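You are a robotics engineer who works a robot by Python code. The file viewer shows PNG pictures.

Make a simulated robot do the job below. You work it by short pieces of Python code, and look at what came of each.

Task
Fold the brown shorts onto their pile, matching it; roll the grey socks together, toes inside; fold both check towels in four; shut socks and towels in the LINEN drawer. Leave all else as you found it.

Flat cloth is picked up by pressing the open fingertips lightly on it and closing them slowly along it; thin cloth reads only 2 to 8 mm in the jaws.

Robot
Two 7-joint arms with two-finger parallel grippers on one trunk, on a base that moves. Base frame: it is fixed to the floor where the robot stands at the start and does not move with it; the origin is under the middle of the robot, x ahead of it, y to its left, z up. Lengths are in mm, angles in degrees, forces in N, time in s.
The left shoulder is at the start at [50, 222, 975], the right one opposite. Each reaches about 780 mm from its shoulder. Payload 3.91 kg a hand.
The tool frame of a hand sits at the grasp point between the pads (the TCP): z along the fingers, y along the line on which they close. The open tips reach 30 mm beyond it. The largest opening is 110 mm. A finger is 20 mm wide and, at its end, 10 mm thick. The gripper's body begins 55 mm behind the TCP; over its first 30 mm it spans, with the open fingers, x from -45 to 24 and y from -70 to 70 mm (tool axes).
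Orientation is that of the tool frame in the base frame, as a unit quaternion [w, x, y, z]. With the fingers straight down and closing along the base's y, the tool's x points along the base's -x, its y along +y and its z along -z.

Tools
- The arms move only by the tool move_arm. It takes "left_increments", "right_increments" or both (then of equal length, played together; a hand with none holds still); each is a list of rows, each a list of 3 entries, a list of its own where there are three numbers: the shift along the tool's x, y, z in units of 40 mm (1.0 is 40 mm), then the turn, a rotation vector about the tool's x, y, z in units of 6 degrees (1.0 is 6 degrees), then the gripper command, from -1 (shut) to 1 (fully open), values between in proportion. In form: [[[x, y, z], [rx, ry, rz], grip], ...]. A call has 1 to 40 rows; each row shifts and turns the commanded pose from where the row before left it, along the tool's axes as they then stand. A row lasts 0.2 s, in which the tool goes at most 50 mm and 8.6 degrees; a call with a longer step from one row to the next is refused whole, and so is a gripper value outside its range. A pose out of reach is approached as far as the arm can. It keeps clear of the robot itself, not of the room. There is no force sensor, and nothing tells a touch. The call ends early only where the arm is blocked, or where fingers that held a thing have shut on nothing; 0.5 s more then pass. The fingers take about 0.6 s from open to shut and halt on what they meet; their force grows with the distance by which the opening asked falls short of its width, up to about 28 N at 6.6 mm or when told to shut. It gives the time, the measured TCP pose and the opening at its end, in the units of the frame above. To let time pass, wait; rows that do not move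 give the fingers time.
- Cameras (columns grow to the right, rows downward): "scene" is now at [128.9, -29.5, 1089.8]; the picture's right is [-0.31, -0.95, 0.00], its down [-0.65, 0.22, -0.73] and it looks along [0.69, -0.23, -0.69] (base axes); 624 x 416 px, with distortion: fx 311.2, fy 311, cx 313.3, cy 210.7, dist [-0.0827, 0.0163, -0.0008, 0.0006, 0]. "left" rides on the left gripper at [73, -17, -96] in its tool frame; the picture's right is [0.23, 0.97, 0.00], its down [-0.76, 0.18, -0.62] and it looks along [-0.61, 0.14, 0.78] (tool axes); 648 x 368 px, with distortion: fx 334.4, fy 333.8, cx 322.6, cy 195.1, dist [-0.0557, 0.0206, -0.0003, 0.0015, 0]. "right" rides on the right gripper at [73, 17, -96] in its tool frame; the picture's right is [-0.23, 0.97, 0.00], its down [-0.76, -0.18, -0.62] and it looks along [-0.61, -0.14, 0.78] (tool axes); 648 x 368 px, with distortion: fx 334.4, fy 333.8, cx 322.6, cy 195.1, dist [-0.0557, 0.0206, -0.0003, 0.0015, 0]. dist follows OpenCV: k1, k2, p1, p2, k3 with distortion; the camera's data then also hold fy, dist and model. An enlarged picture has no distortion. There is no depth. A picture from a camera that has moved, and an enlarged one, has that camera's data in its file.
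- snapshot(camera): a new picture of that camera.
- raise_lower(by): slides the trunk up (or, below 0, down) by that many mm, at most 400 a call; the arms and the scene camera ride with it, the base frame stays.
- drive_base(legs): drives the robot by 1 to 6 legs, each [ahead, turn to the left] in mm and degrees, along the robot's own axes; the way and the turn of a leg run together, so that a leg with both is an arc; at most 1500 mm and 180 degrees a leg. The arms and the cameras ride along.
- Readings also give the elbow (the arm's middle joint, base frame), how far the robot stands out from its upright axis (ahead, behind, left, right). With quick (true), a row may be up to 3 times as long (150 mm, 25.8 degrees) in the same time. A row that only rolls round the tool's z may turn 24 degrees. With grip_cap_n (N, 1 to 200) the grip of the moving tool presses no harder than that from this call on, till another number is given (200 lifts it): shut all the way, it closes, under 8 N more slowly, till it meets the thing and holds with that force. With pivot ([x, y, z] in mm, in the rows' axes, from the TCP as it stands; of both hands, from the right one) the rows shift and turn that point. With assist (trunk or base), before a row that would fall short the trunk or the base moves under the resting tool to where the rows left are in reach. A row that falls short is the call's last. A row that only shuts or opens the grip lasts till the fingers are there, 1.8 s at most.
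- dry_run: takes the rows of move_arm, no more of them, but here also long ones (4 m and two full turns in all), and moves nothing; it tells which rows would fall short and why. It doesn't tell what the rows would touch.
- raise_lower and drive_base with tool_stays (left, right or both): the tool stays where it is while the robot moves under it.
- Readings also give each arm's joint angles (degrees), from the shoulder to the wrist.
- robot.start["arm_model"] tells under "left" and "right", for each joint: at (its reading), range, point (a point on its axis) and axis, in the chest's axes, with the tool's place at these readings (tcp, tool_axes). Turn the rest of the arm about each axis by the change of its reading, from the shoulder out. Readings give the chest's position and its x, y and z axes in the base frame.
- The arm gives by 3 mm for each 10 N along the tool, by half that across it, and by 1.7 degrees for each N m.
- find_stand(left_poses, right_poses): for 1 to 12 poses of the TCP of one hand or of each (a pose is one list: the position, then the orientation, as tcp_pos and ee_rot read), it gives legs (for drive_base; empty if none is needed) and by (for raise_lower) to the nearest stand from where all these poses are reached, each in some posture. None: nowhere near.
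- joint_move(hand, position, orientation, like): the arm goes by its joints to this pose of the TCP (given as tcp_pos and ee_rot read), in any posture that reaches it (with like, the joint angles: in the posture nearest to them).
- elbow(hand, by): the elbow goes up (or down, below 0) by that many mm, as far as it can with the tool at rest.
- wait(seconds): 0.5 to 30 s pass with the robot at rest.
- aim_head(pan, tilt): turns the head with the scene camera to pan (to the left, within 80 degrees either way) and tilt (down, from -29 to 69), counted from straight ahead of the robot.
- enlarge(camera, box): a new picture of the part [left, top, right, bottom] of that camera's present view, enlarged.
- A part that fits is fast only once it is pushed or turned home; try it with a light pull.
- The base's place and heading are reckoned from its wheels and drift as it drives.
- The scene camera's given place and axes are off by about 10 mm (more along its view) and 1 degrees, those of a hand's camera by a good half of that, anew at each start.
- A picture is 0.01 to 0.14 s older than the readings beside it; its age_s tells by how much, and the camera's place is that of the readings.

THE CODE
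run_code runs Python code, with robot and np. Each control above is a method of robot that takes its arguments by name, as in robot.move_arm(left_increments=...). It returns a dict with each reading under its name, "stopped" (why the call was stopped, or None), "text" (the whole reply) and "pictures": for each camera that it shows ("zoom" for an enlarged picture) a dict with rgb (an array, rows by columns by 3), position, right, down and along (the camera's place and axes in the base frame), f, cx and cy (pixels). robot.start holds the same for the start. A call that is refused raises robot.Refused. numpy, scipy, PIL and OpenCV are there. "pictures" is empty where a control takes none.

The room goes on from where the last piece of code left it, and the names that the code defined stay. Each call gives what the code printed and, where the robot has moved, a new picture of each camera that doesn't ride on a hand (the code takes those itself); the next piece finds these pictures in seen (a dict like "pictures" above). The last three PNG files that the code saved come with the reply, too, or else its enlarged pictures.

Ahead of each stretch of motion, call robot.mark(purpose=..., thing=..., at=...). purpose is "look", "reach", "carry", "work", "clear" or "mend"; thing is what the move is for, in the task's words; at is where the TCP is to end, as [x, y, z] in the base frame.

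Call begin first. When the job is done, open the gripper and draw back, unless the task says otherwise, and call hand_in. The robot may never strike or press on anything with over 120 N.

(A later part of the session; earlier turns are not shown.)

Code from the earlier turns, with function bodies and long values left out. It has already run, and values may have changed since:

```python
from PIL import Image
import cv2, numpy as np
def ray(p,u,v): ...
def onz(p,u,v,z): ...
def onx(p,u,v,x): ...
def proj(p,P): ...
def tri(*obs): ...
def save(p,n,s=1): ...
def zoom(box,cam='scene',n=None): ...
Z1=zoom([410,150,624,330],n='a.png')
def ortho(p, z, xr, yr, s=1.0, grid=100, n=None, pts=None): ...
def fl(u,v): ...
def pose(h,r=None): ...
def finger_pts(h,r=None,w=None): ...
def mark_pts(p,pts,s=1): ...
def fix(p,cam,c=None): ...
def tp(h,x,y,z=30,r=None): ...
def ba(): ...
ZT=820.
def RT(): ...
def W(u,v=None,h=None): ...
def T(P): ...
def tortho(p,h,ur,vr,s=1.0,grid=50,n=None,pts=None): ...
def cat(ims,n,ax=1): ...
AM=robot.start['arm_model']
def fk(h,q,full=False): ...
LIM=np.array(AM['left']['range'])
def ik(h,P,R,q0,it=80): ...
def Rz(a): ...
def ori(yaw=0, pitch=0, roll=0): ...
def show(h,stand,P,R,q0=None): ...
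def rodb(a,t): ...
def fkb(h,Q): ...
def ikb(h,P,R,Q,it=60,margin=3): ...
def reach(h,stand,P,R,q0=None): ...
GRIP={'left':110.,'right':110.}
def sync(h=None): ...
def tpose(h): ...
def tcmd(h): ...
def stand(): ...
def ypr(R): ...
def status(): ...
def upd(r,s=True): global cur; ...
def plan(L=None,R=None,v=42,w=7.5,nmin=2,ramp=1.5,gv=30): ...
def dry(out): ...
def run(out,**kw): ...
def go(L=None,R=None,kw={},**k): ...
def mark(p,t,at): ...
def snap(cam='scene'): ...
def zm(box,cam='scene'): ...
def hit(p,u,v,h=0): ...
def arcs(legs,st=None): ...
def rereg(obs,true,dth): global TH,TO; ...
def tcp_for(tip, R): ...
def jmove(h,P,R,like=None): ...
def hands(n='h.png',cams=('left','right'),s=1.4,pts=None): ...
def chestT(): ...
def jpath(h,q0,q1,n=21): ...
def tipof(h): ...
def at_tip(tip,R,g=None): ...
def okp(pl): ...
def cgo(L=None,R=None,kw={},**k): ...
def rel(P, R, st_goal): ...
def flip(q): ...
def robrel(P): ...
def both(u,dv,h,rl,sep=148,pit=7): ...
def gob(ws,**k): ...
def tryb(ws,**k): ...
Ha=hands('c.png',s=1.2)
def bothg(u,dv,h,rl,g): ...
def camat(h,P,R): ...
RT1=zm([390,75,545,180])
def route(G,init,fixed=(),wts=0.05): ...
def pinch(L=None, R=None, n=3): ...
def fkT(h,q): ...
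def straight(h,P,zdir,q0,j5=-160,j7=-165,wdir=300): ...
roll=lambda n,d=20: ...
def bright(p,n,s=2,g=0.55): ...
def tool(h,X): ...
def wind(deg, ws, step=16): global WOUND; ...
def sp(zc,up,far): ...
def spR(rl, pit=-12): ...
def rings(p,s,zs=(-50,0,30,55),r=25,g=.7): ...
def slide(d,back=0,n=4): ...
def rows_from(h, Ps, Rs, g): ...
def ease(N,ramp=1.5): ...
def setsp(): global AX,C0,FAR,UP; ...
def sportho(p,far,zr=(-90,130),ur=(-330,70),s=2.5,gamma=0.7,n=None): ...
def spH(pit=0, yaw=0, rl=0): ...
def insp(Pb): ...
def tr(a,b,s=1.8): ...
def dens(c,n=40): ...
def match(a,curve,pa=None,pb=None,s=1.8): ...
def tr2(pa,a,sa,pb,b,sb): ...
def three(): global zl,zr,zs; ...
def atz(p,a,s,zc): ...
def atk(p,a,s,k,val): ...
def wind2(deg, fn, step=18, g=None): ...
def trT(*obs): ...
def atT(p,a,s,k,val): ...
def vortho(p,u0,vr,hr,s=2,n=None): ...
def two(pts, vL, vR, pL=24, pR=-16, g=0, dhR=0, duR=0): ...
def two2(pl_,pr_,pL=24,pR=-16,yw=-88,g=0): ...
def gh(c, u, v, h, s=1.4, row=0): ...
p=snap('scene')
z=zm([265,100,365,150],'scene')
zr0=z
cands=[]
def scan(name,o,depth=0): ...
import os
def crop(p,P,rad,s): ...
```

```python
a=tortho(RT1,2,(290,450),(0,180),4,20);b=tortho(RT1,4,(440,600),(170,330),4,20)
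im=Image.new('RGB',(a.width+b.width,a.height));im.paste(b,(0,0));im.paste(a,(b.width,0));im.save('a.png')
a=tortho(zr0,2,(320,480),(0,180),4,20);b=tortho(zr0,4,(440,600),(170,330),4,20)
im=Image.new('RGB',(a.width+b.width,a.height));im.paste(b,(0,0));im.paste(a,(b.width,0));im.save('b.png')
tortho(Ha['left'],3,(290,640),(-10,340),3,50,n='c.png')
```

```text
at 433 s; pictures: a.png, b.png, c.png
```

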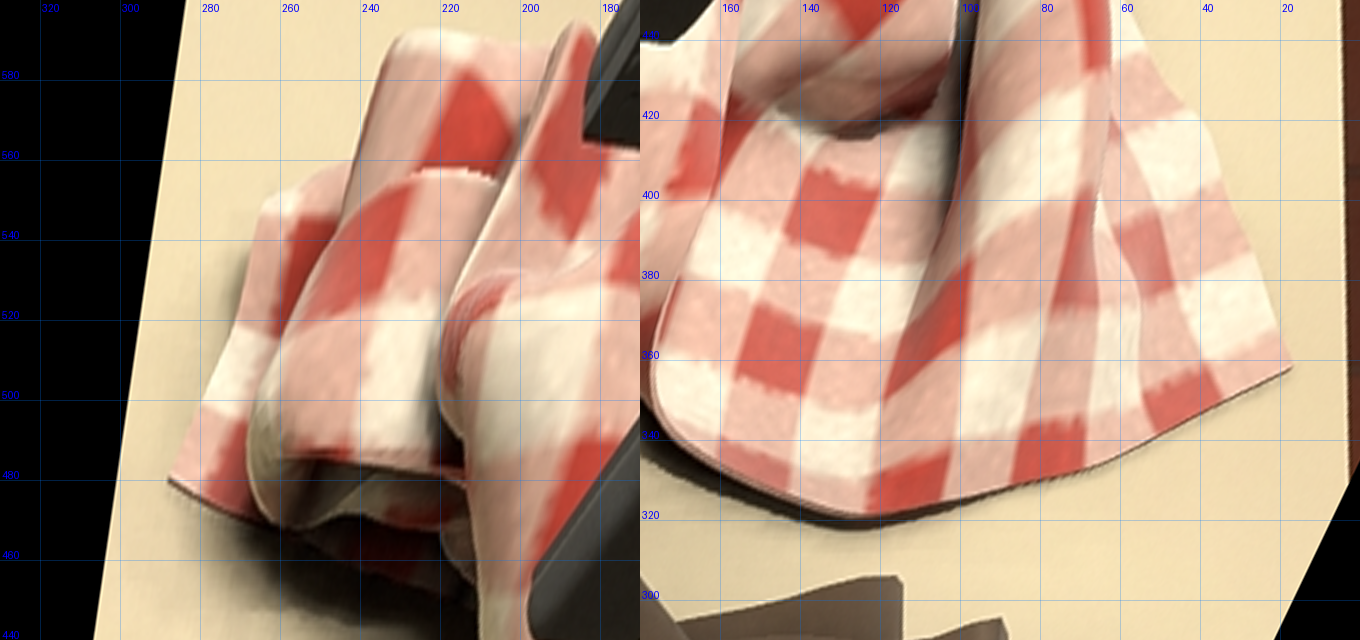

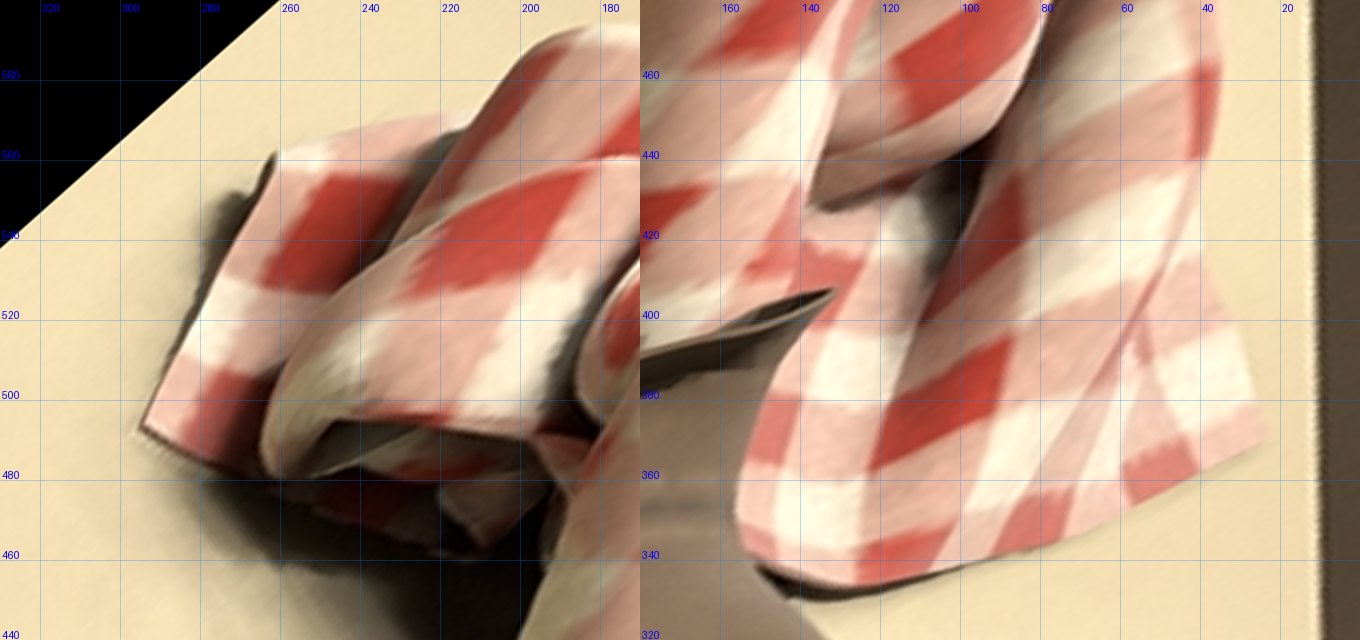

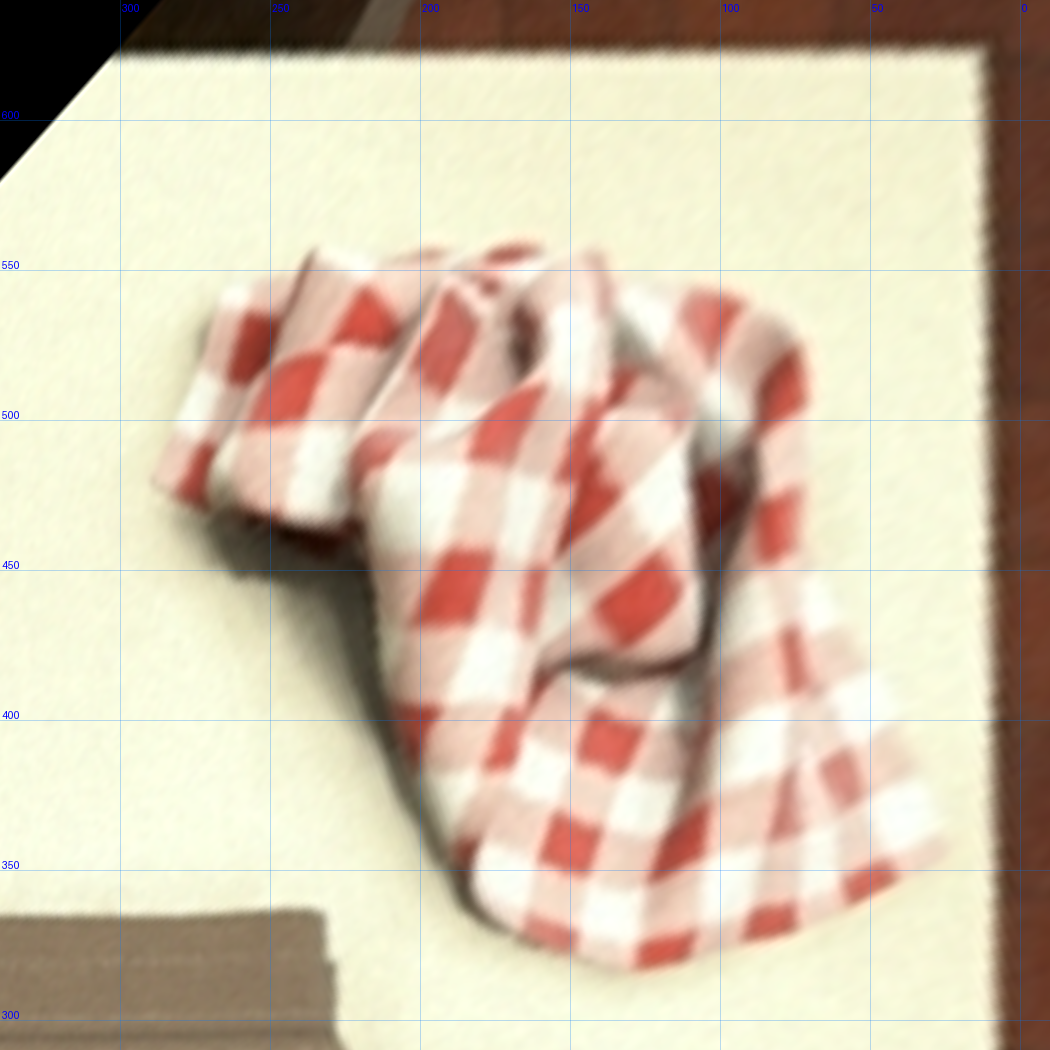

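```python
q0=np.array([117,85,-95,122,104,-108,-111.])
for v0 in (380,430):
    st=(-250,v0,-90,1229);print(st)
    q=show('left',st,*at_tip((360,35,60),ori(157,0,-4))[:2],q0)
    q=show('left',st,*at_tip((360,35,1),ori(157,0,-4))[:2],q)
    q=show('left',st,*at_tip((440,130,330),ori(190,0,-30))[:2],q)
    q=show('left',st,*at_tip((440,250,660),ori(240,0,0))[:2],q)
    q=show('left',st,*at_tip((400,300,680),ori(272,0,50))[:2],q)
st=(-195,760,0,1229)
for R_ in (ori(272,0,50),ori(272,50,0),ori(272,40,30),ori(272,60,30)):
    show('left',st,*at_tip((260,860,680),R_)[:2],q)
```

```text
(-250, 380, -90, 1229)
left [359.18  33.07  89.93] q [  71.   82.  -95.   68.   94.  -71. -127.] err 0 0 sh [-28. 330. 409.] el [264. 273. 388.] wr [354.  21. 279.]
left [359.18  33.07  30.93] q [  61.   76.  -93.   60.   97.  -62. -130.] err 0 0 sh [-28. 330. 409.] el [256. 252. 364.] wr [354.  21. 220.]
left [442.6  115.23 355.98] q [ -57.  127.  -24.   17.  153. -112. -142.] err 1 0 sh [-28. 330. 409.] el [216. 177. 488.] wr [458.  22. 521.]
left [440. 250. 690.] q [  -5.  139.  -30.    6.  132. -112. -108.] err 25 23 sh [-28. 330. 409.] el [174. 295. 626.] wr [366. 268. 840.]
left [377.03 299.2  699.28] q [  40.  142.   -5.   75.   79. -109.  -47.] err 0 0 sh [-28. 330. 409.] el [156. 465. 601.] wr [232. 294. 821.]
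(-250, 430, -90, 1229)
left [359.18  33.07  89.93] q [  73.   72.  -94.   54.   95.  -73. -131.] err 0 0 sh [-28. 380. 409.] el [248. 272. 374.] wr [354.  21. 279.]
left [359.18  33.07  30.93] q [  62.   65.  -89.   45.   97.  -67. -135.] err 0 0 sh [-28. 380. 409.] el [234. 254. 342.] wr [354.  21. 220.]
left [442.6  115.23 355.98] q [ -63.  128.   12.    5.  129. -112. -141.] err 19 12 sh [-28. 380. 409.] el [205. 206. 476.] wr [433.  46. 552.]
left [440. 250. 690.] q [ -11.  139.  -21.    5.  131. -112. -103.] err 29 23 sh [-28. 380. 409.] el [171. 321. 623.] wr [360. 276. 837.]
left [377.03 299.2  699.28] q [  32.  141.   -2.   73.   81. -107.  -42.] err 0 0 sh [-28. 380. 409.] el [159. 484. 617.] wr [232. 294. 821.]
left [237.03 859.2  699.28] q [-31. 144.  92.  88.  96. -91. -30.] err 53 10 sh [-145.  982.  409.] el [ -15. 1141.  625.] wr [ 77. 927. 796.]
left [259.2  882.97 699.28] q [ 129.   18.  -62.   30.  127. -111.  -39.] err 0 0 sh [-145.  982.  409.] el [  73. 1057.  598.] wr [ 254. 1028.  821.]
left [247.84 878.87 699.9 ] q [130.  29. -64.  62. 114. -96. -45.] err 0 0 sh [-145.  982.  409.] el [  55. 1113.  588.] wr [171. 998. 826.]
left [251.6  885.7  692.99] q [-48. 139.  98.  69. 143. -75. -58.] err 0 0 sh [-145.  982.  409.] el [  29. 1162.  571.] wr [ 198. 1049.  775.]
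at 433 s; pictures: none, as the robot has not moved
```

```python
legs=route(np.array([-250,410,-90]),[[790,0]])
mark('reach','red check towel',(350,30,30))
r=robot.drive_base(legs=legs);upd(r,True);status()
r=robot.aim_head(pan=55,tilt=40);upd(r,False)
p=snap('scene'); save(p,'a.png',2)
tortho(p,0,(-100,700),(-100,700),1.2,50,n='b.png')
```

```text
[[791.7, -0.0]] [array([-249.,  410.,  -90.])]
t 437.0 stand [-246.8, 392.6, -90.1, 1229.3] stopped: None
  left [112.61  74.89 329.2 ] ypr [119.62   0.13  -0.19] w 39.3 cmd-meas [0. 0. 0.] q [ 117.   85.  -95.  122.  104. -108. -111.] el [270.07 299.05 429.  ]
  right [-404.36  -49.2   308.8 ] ypr [-120.06    0.05    0.1 ] w 38.9 cmd-meas [0. 0. 0.] q [ 112.   39. -102.  100.  -73.   89.  -91.] el [-641.11  117.16  497.  ]
at 438 s; pictures: scene, a.png, b.png
```

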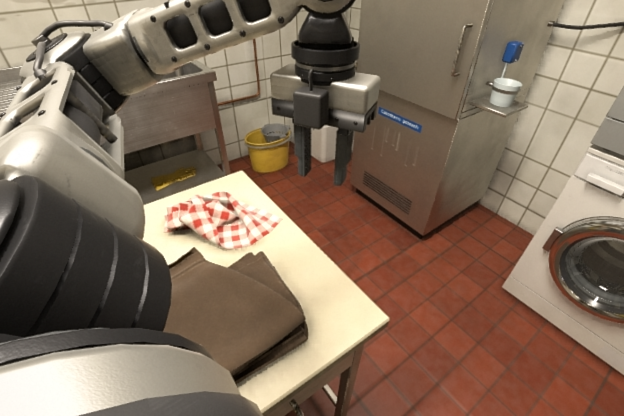

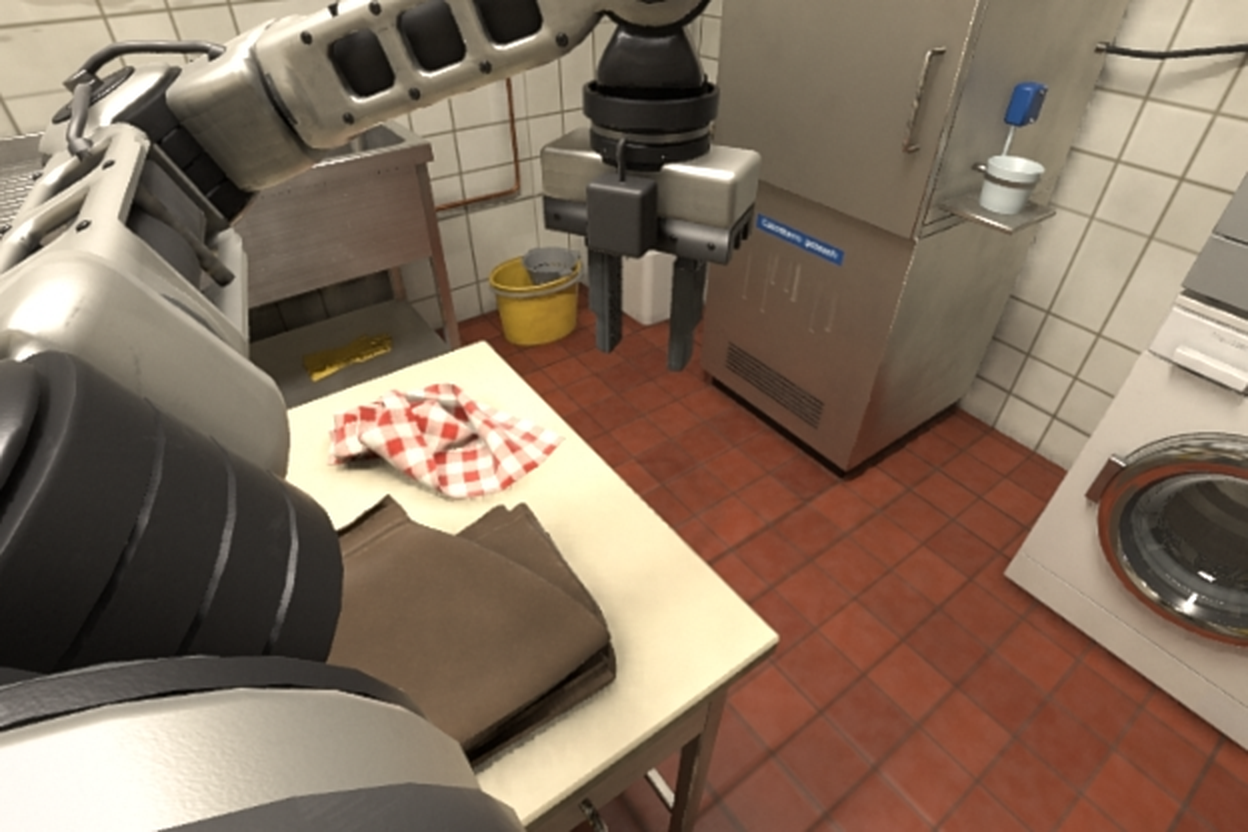

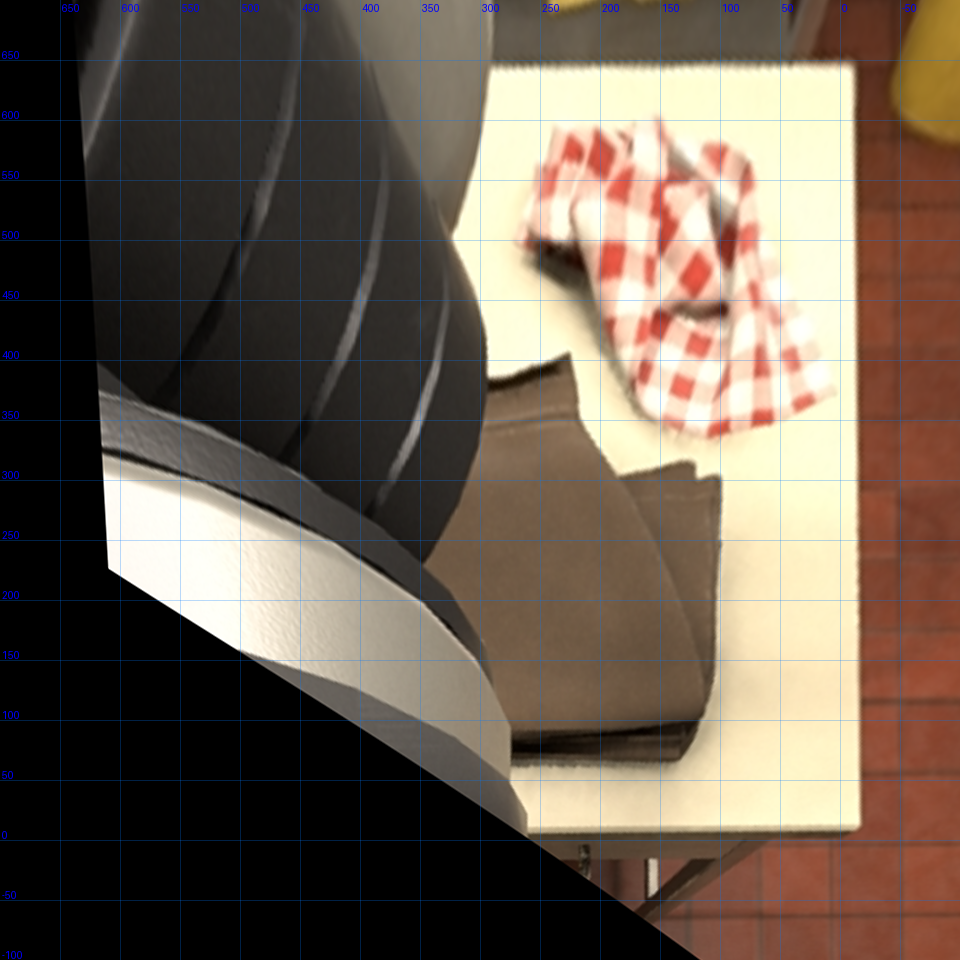

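```python
rereg((10,-15),(0,0),0);sync()
mark('reach','red check towel',(366,32,30))
Rg=ori(157,0,-4)
pl=plan(L=[at_tip((300,40,170),ori(148,0,-2),38),at_tip((365,30,55),Rg,36)])
if okp(pl): run(pl)
status()
ps=hands('h.png',['left'],2)
tortho(ps['left'] if isinstance(ps,dict) else ps[0],1.5,(290,450),(-40,120),5,10,n='b.png')
```

```text
t 440.9 stand [-256.8, 408.1, -90.1, 1228.4] stopped: None
  left [364.45  28.77  84.8 ] ypr [157.21   0.15  -4.14] w 36.3 cmd-meas [-0.27 -0.69  0.13] q [  85.   73. -116.   55.  104.  -68. -133.] el [244.61 253.34 391.  ]
  right [-414.43  -32.69  309.5 ] ypr [-120.06    0.1     0.21] w 38.9 cmd-meas [ 0.   0.  -0.2] q [ 112.   39. -102.  100.  -73.   89.  -91.] el [-651.29  133.14  497.  ]
at 441 s; pictures: scene, h.png, b.png
```

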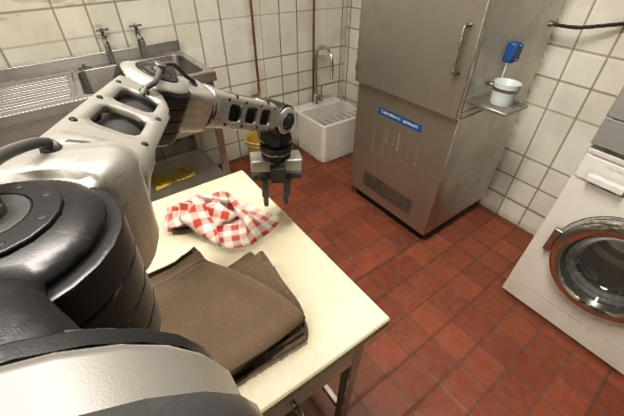

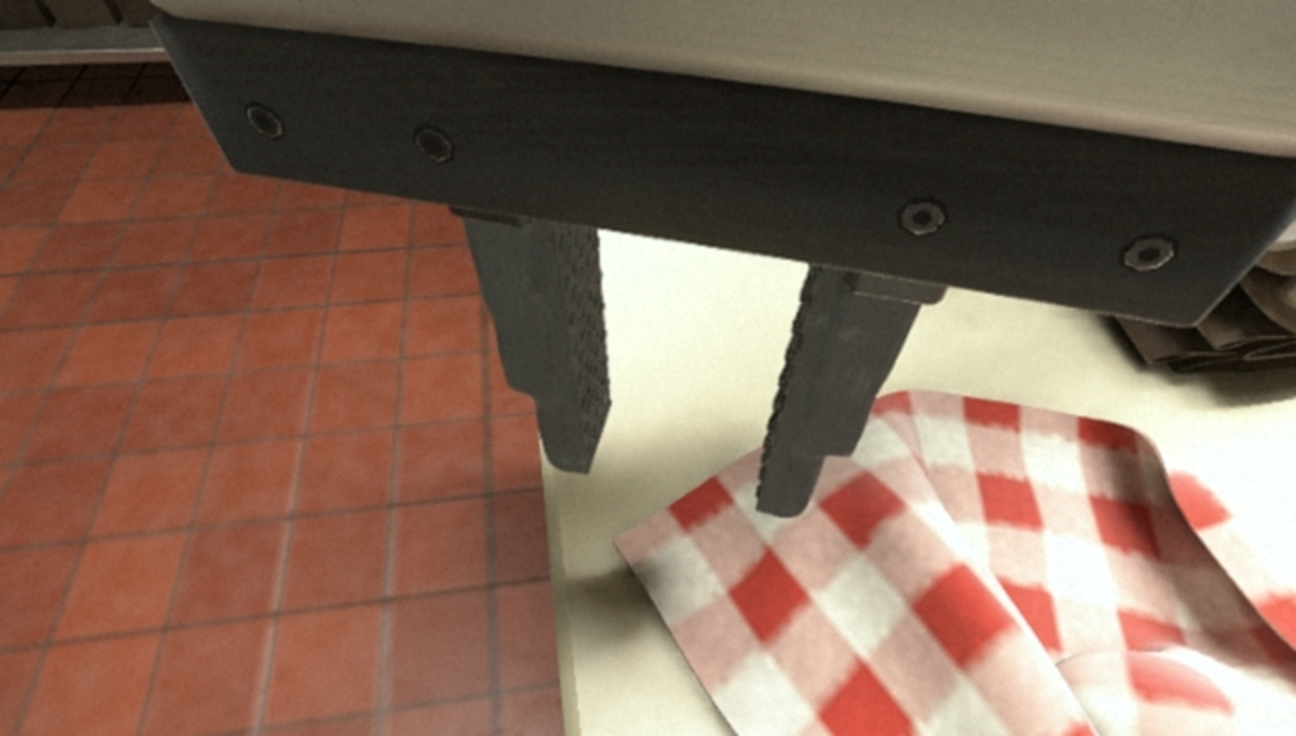

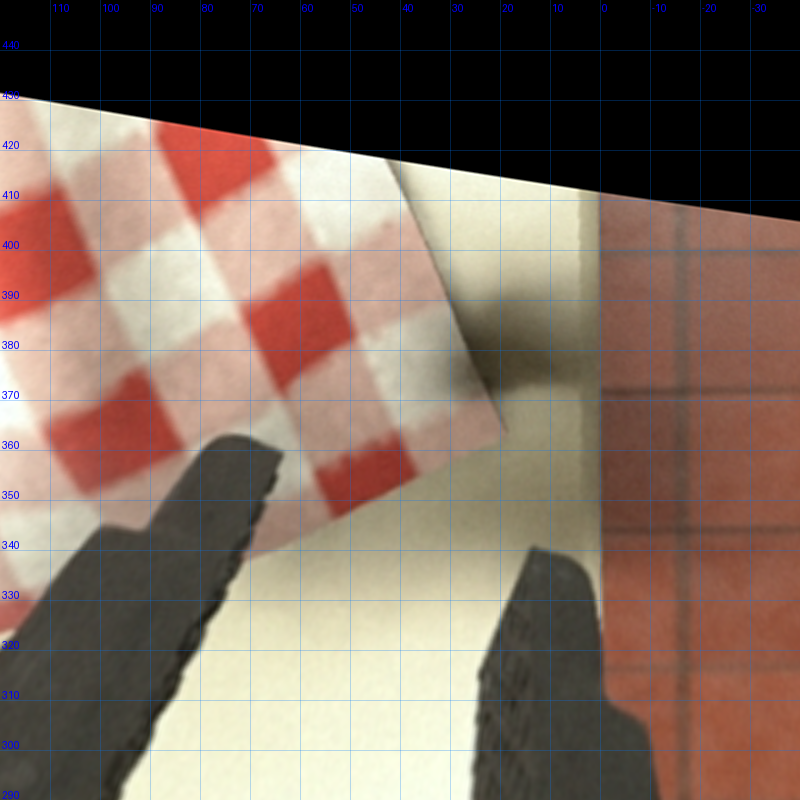

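```python
b=np.array([0.34,0.94,0]);Rg=ori(160,0,-4);c=np.array([368,31,0.])
go(L=[at_tip(c+[0,0,12],Rg,36),at_tip(c+[0,0,1.0],Rg,36)],v=[30,10])
status();ps=hands('a.png',['left'],2)
pinch(L=b*12,n=4)
status();ps=hands('b.png',['left'],2)
```

```text
t 442.2 stand [-256.8, 408.1, -90.1, 1228.5] stopped: None
  left [367.47  30.03  31.9 ] ypr [159.98  -0.23  -3.98] w 36.3 cmd-meas [-0.19 -0.99 -0.97] q [  74.   67. -114.   46.  111.  -61. -135.] el [232.07 232.78 364.  ]
  right [-414.47  -32.49  309.4 ] ypr [-120.06    0.1     0.21] w 38.9 cmd-meas [ 0.04 -0.2  -0.1 ] q [ 112.   39. -102.  100.  -73.   89.  -91.] el [-651.29  133.14  497.  ]
t 443.5 stand [-256.8, 408.1, -90.1, 1228.5] stopped: None
  left [371.62  40.84  31.4 ] ypr [159.96   0.21  -3.86] w 2.6 cmd-meas [-0.25 -0.52 -0.47] q [  74.   69. -114.   47.  111.  -61. -136.] el [236.73 240.74 365.  ]
  right [-414.57  -32.51  309.4 ] ypr [-120.06    0.1     0.21] w 38.9 cmd-meas [ 0.13 -0.18 -0.1 ] q [ 112.   39. -102.  100.  -73.   89.  -91.] el [-651.29  133.14  496.  ]
at 444 s; pictures: scene, a.png, b.png
```

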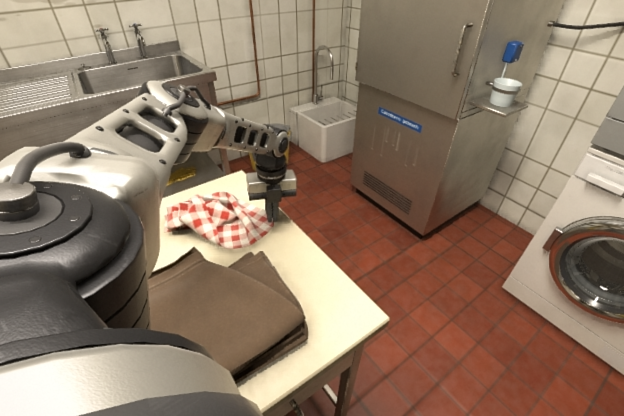

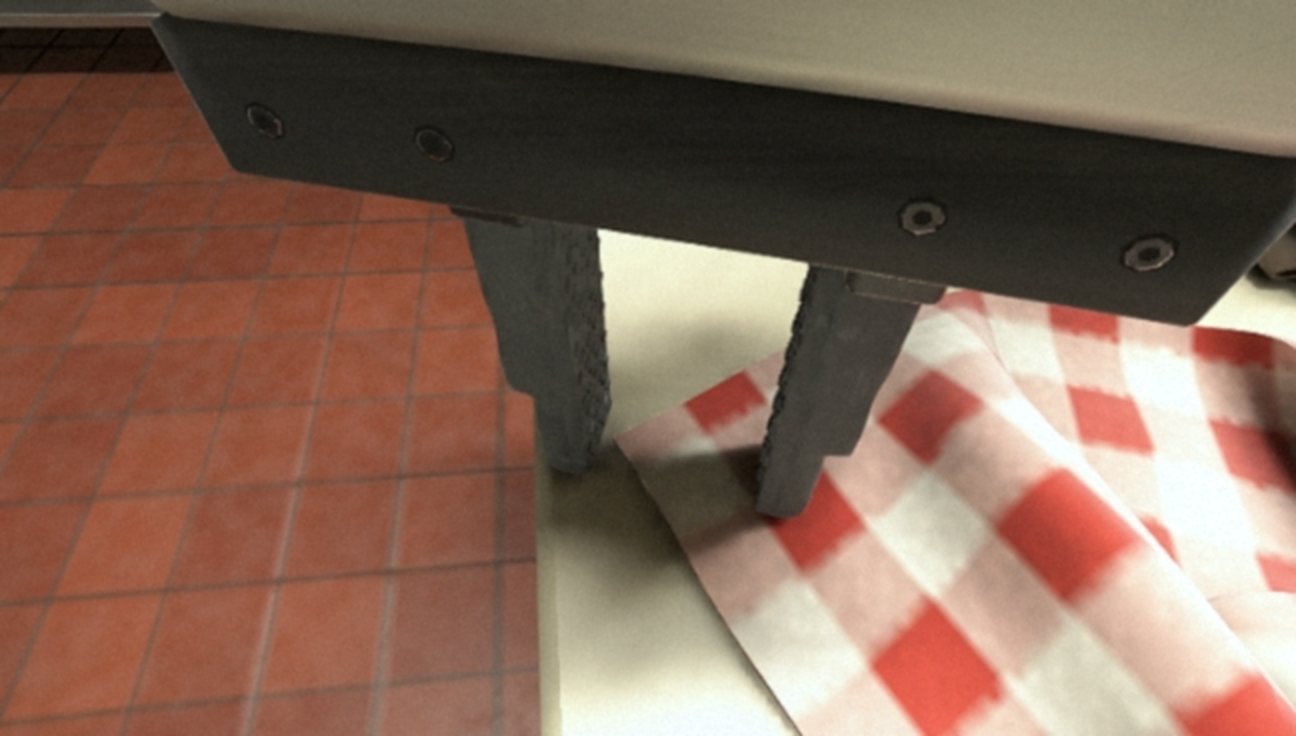

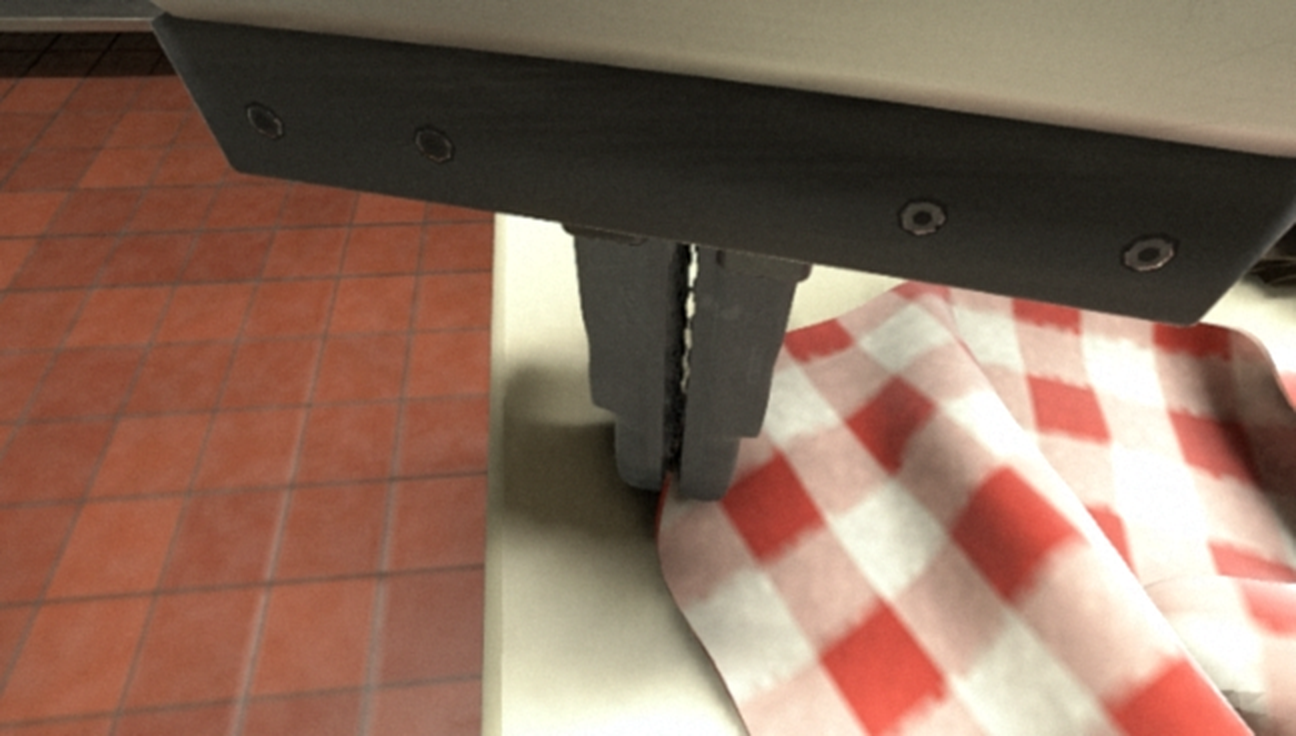

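```python
mark('carry','red check towel',(400,330,700))
pl=plan(L=[at_tip((378,55,35),ori(160,-2,-4),0),at_tip((395,80,110),ori(162,-10,-4),0)],v=30)
if okp(pl): run(pl)
status();ps=hands('a.png',['left'],2)
c=proj(snap('scene'),W(np.array([[395,80,100.]])))[0]
z=zm([int(c[0]-66),int(c[1]-30),int(c[0]+54),int(c[1]+50)],'scene');save(z,'b.png',2)
```

```text
t 445.6 stand [-256.8, 408.1, -90.1, 1228.4] stopped: None
  left [389.69  80.28 139.6 ] ypr [161.98 -10.04  -3.84] w 2.6 cmd-meas [-0.29 -0.63 -0.13] q [  91.   91. -107.   76.   83.  -72. -120.] el [263.14 342.05 403.  ]
  right [-414.33  -32.67  309.3 ] ypr [-120.06    0.1     0.21] w 38.9 cmd-meas [-0.1  -0.02  0.  ] q [ 112.   39. -102.  100.  -73.   89.  -91.] el [-651.29  133.14  496.  ]
at 446 s; pictures: scene, a.png, b.png
```

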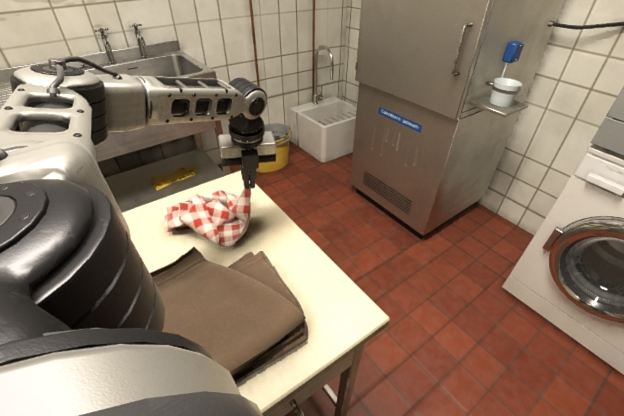

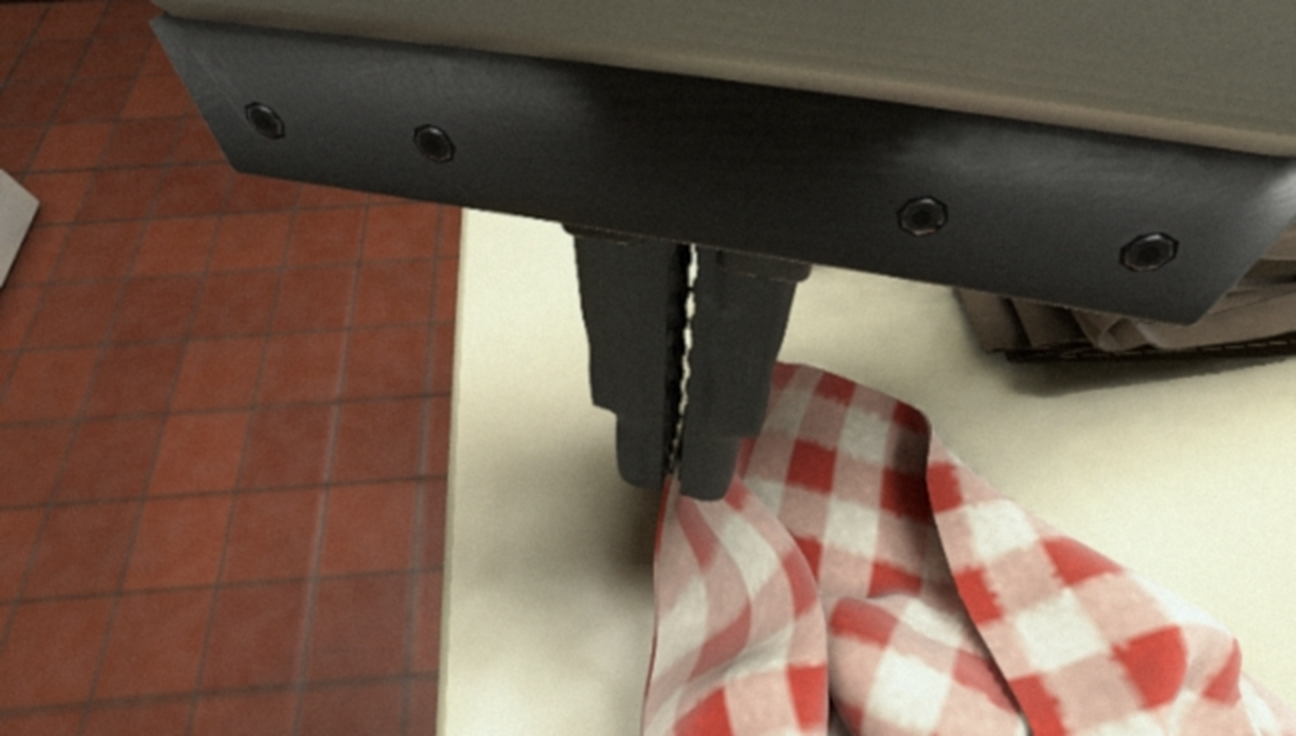

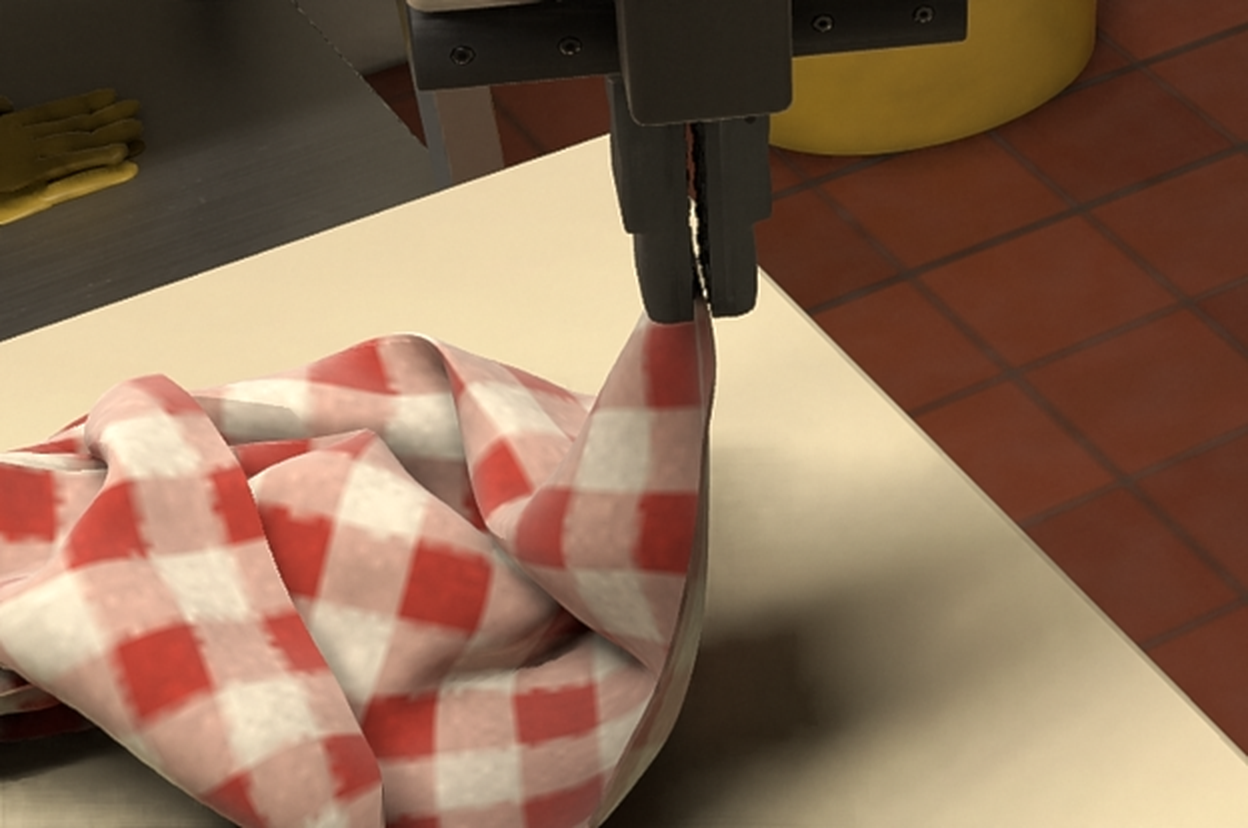

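```python
wps=[at_tip((435,140,280),ori(168,-28,-2),0),at_tip((452,200,480),ori(176,-46,0),0),at_tip((445,270,680),ori(186,-58,0),0)]
st=stand();q=np.array([91,91,-107,76,83,-72,-120.])
for w_ in wps: q=show('left',st,w_[0],w_[1],q)
pl=plan(L=wps,v=36)
if okp(pl): run(pl)
status()
p=snap('scene');save(p,'a.png',2)
```

```text
left [421.03 142.02 306.47] q [  94.  107.  -80.   95.   64.  -93. -118.] err 0 0 sh [-35. 358. 408.] el [256. 425. 407.] wr [333. 155. 474.]
left [430.47 201.51 500.84] q [  47.  127.  -31.   95.   74.  -90. -115.] err 0 0 sh [-35. 358. 408.] el [211. 470. 535.] wr [294. 211. 633.]
left [419.7  267.34 695.9 ] q [  30.  137.   -4.   71.   69. -100. -130.] err 0 0 sh [-35. 358. 408.] el [170. 448. 606.] wr [259. 250. 797.]
t 449.9 stand [-256.8, 408.1, -90.1, 1229.0] stopped: None
  left [419.18 266.38 696.5 ] ypr [-173.91  -57.95   -0.07] w 2.3 cmd-meas [ 0.52  0.96 -0.6 ] q [  30.  133.    1.   71.   64. -104. -132.] el [182.21 441.24 597.  ]
  right [-414.33  -32.67  309.5 ] ypr [-120.06    0.1     0.21] w 38.9 cmd-meas [-0.1  -0.02 -0.2 ] q [ 112.   39. -102.  100.  -73.   89.  -91.] el [-651.29  133.14  496.  ]
at 450 s; pictures: scene, a.png
```

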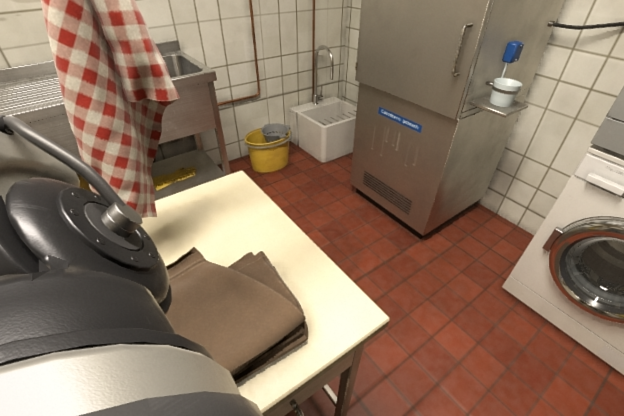

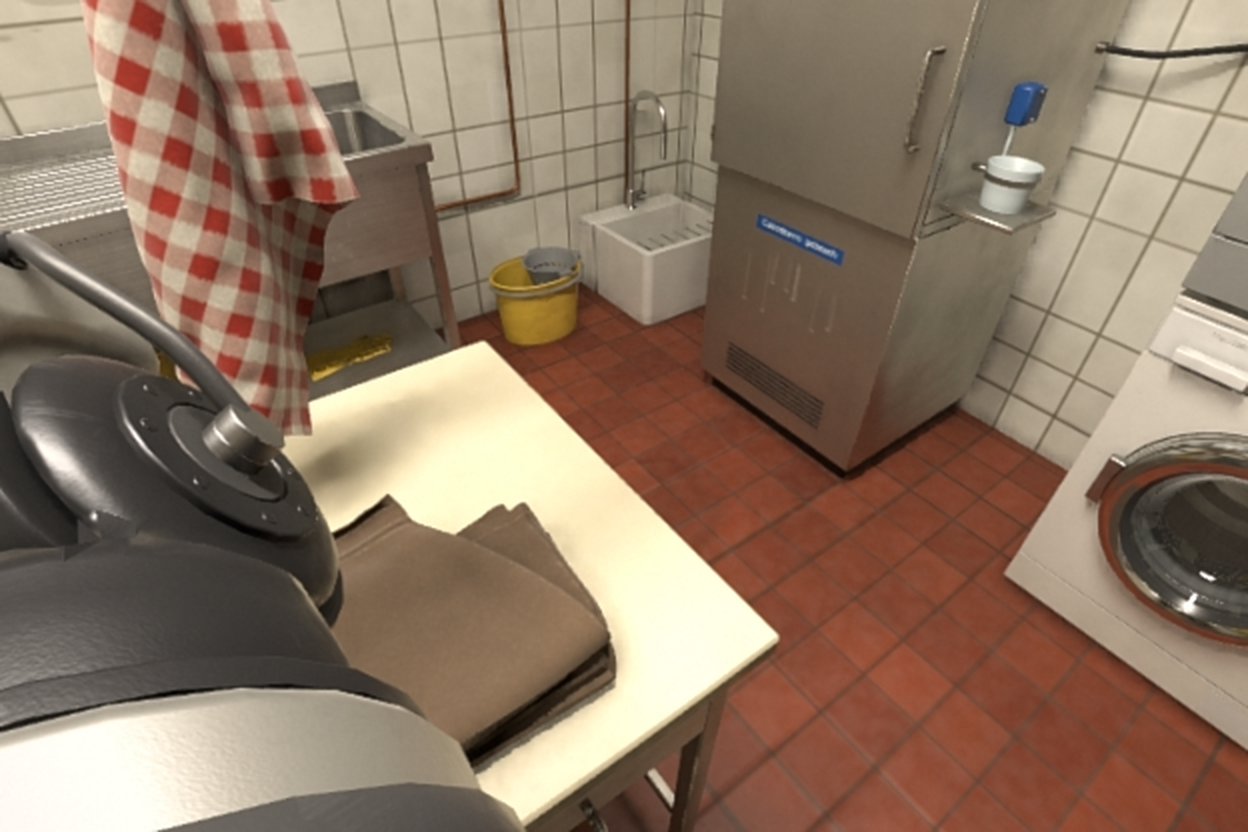

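```python
print('bottom',atT(p,(308,433),2,0,445),'C',atT(p,(358,195),2,0,400))
mark('carry','red check towel',(305,850,700))
pl=plan(L=[at_tip((410,350,690),ori(186,-58,0),0),at_tip((330,440,690),ori(186,-58,0),0)],v=30)
if okp(pl): run(pl)
status()
r=robot.drive_base(legs=[[-390,0]]);upd(r,True);GRIP['left']=0;status()
p=snap('scene');save(p,'a.png',2)
```

```text
bottom [445. 294.  86.] C [400. 183. 339.]
DRY: left hand would fall short: row 8, 9 (row 8: joint 2, 6 at its end (1 is at the shoulder); short by 14.0 mm and 0.0 degrees; another posture of the arm reaches the last pose; with assist the robot looks for a place from which the rows are in reach)
t 449.9 stand [-256.8, 408.1, -90.1, 1229.0] stopped: None
  left [419.18 266.38 696.5 ] ypr [-173.91  -57.95   -0.07] w 2.3 cmd-meas [ 0.52  0.96 -0.6 ] q [  30.  133.    1.   71.   64. -104. -132.] el [182.21 441.24 597.  ]
  right [-414.33  -32.67  309.5 ] ypr [-120.06    0.1     0.21] w 38.9 cmd-meas [-0.1  -0.02 -0.2 ] q [ 112.   39. -102.  100.  -73.   89.  -91.] el [-651.29  133.14  496.  ]
t 452.3 stand [-256.6, 804.6, -90.3, 1228.9] stopped: None
  left [421.07 662.53 696.4 ] ypr [-174.12  -57.96    0.07] w 2.3 cmd-meas [0. 0. 0.] q [  30.  133.    1.   72.   64. -104. -131.] el [185.07 836.04 596.  ]
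  right [-412.71  364.44  310.2 ] ypr [-120.22    0.2     0.16] w 38.9 cmd-meas [0. 0. 0.] q [ 112.   39. -102.  100.  -73.   89.  -91.] el [-649.6   528.75  496.  ]
at 452 s; pictures: scene, a.png
```

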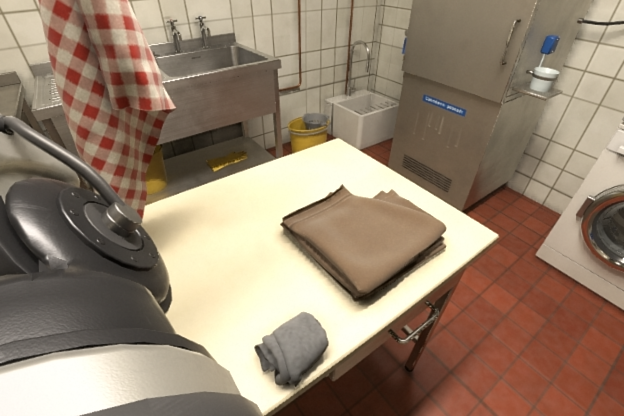

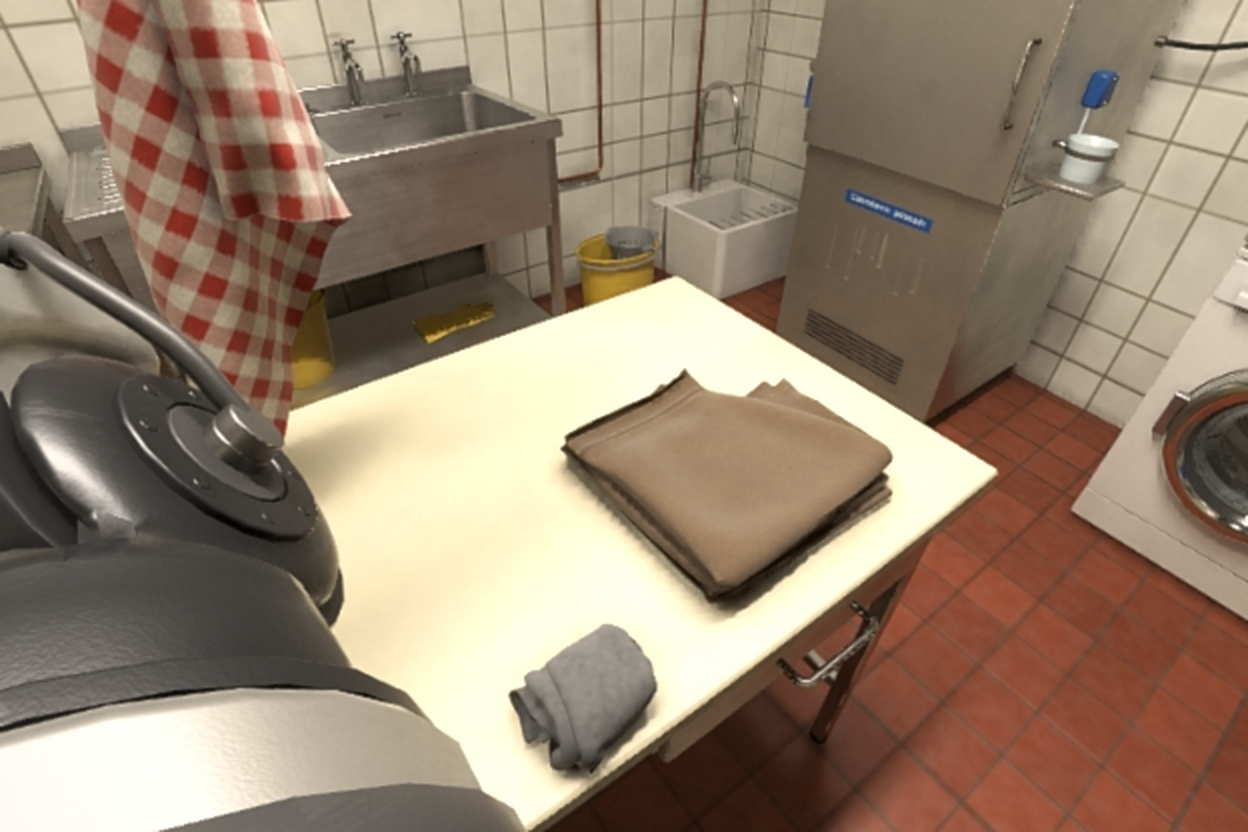

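```python
print(LIM.round())
def sim_stay(h,legs,P,R,q,n=6,st0=None):
    st0=st0 or stand()
    for i,l in enumerate(legs):
        for f in np.linspace(0,1,n+1)[1:]:
            s_=arcs(legs[:i]+[[l[0]*f,l[1]*f]],st0)
            M=Rz(s_[2]);o=np.array([s_[0],s_[1],st0[3]-ZT])
            Q,e,a,pts=ikb(h,M.T@(P-o),M.T@R,q[None].copy());q=Q[0]
            print(s_.round(),q.round(),'err %.0f %.0f'%(e[0],a[0]))
    return q
q=np.array([30,133,1,72,64,-104,-131.])
for tp,R_ in (((400,790,680),ori(200,-62,0)),((370,800,675),ori(202,-65,0))):
    w_=at_tip(tp,R_,0);pl=plan(L=[w_]);print(okp(pl));q1=show('left',stand(),w_[0],w_[1],q)
    sim_stay('left',[[85,90.3]],w_[0],w_[1],q1)
```

```text
[[ -66.  170.]
 [ -23.  147.]
 [-147.  147.]
 [   2.  144.]
 [-164.  164.]
 [-115.  115.]
 [-172.  172.]]
True
left [375.11 780.94 694.08] q [  48.  144.  -13.   87.   62. -111. -127.] err 0 0 sh [-35. 753. 409.] el [145. 917. 582.] wr [217. 724. 783.]
[-255.  791.  -75.] [  30.  140.   -1.   87.   72. -106. -119.] err 0 0
[-249.  778.  -60.] [   9.  139.   19.   83.   76. -103. -114.] err 0 0
[-241.  766.  -45.] [ -14.  142.   45.   76.   75. -103. -113.] err 0 0
[-230.  758.  -30.] [ -47.  144.   96.   76.   48. -112. -119.] err 20 4
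[-217.  752.  -15.] [ -40.  144.   82.   77.   69.  -97. -104.] err 127 15
[-203.  750.    0.] [-38. 144.  79.  82.  77. -86. -95.] err 219 26
True
left [344.79 789.81 687.68] q [  55.  144.  -14.   96.   58. -112. -125.] err 12 3 sh [-35. 753. 409.] el [145. 935. 563.] wr [192. 732. 762.]
[-255.  791.  -75.] [  35.  143.   -2.   95.   72. -109. -114.] err 0 0
[-249.  778.  -60.] [  15.  141.   16.   92.   77. -106. -109.] err 0 0
[-241.  766.  -45.] [  -7.  143.   40.   85.   76. -105. -107.] err 0 0
[-230.  758.  -30.] [ -38.  144.   83.   81.   57. -112. -112.] err 10 3
[-217.  752.  -15.] [ -47.  144.   96.   83.   59. -108. -104.] err 107 13
[-203.  750.    0.] [ -48.  144.   98.   86.   64. -101.  -96.] err 203 25
at 456 s; pictures: scene
```

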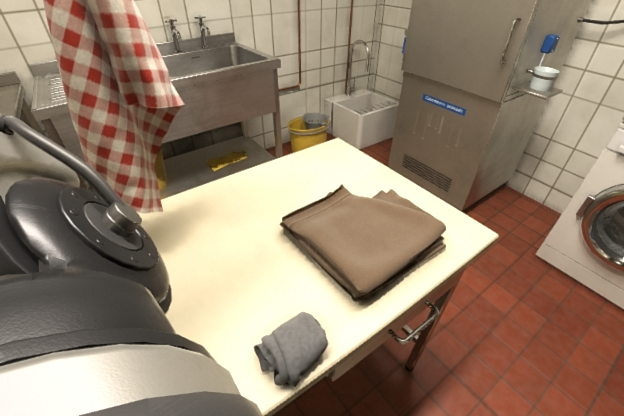

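```python
for k,v in AM['left'].items(): print(k,v)
d=dry(plan(L=[at_tip((420,700,600),ori(195,-70,0),0)]));print({k:v for k,v in d.items() if k!='pictures'})
```

```text
at [108.83, 29.81, -93.7, 105.46, -72.76, 91.16, -104.66]
range [[-66.0, 170.0], [-23.0, 147.0], [-147.0, 147.0], [2.0, 144.0], [-164.0, 164.0], [-115.0, 115.0], [-172.0, 172.0]]
point [[50.0, 157.8, 0.0], [50.0, 222.2, 0.0], [123.3, 266.6, 25.0], [304.2, 352.9, 85.3], [346.0, 268.7, 93.2], [395.7, 79.3, 97.3], [395.7, 79.3, 42.3]]
axis [[0.0, -1.0, 0.0], [-0.3228, 0.0, 0.9465], [-0.8213, -0.4971, -0.2801], [0.2918, 0.056, -0.9549], [-0.2537, 0.9671, -0.0208], [0.9673, 0.2537, 0.0001], [-0.0002, 0.0005, 1.0]]
slides [False, False, False, False, False, False, False]
tcp [395.8, 79.2, -92.7]
tool_axes [[-1.0, -0.0006, -0.0002], [-0.0006, 1.0, -0.0005], [0.0002, -0.0005, -1.0]]
{'stopped': None, 'text': 'every row is in reach', 'every row is in reach': ''}
at 458 s; pictures: scene
```

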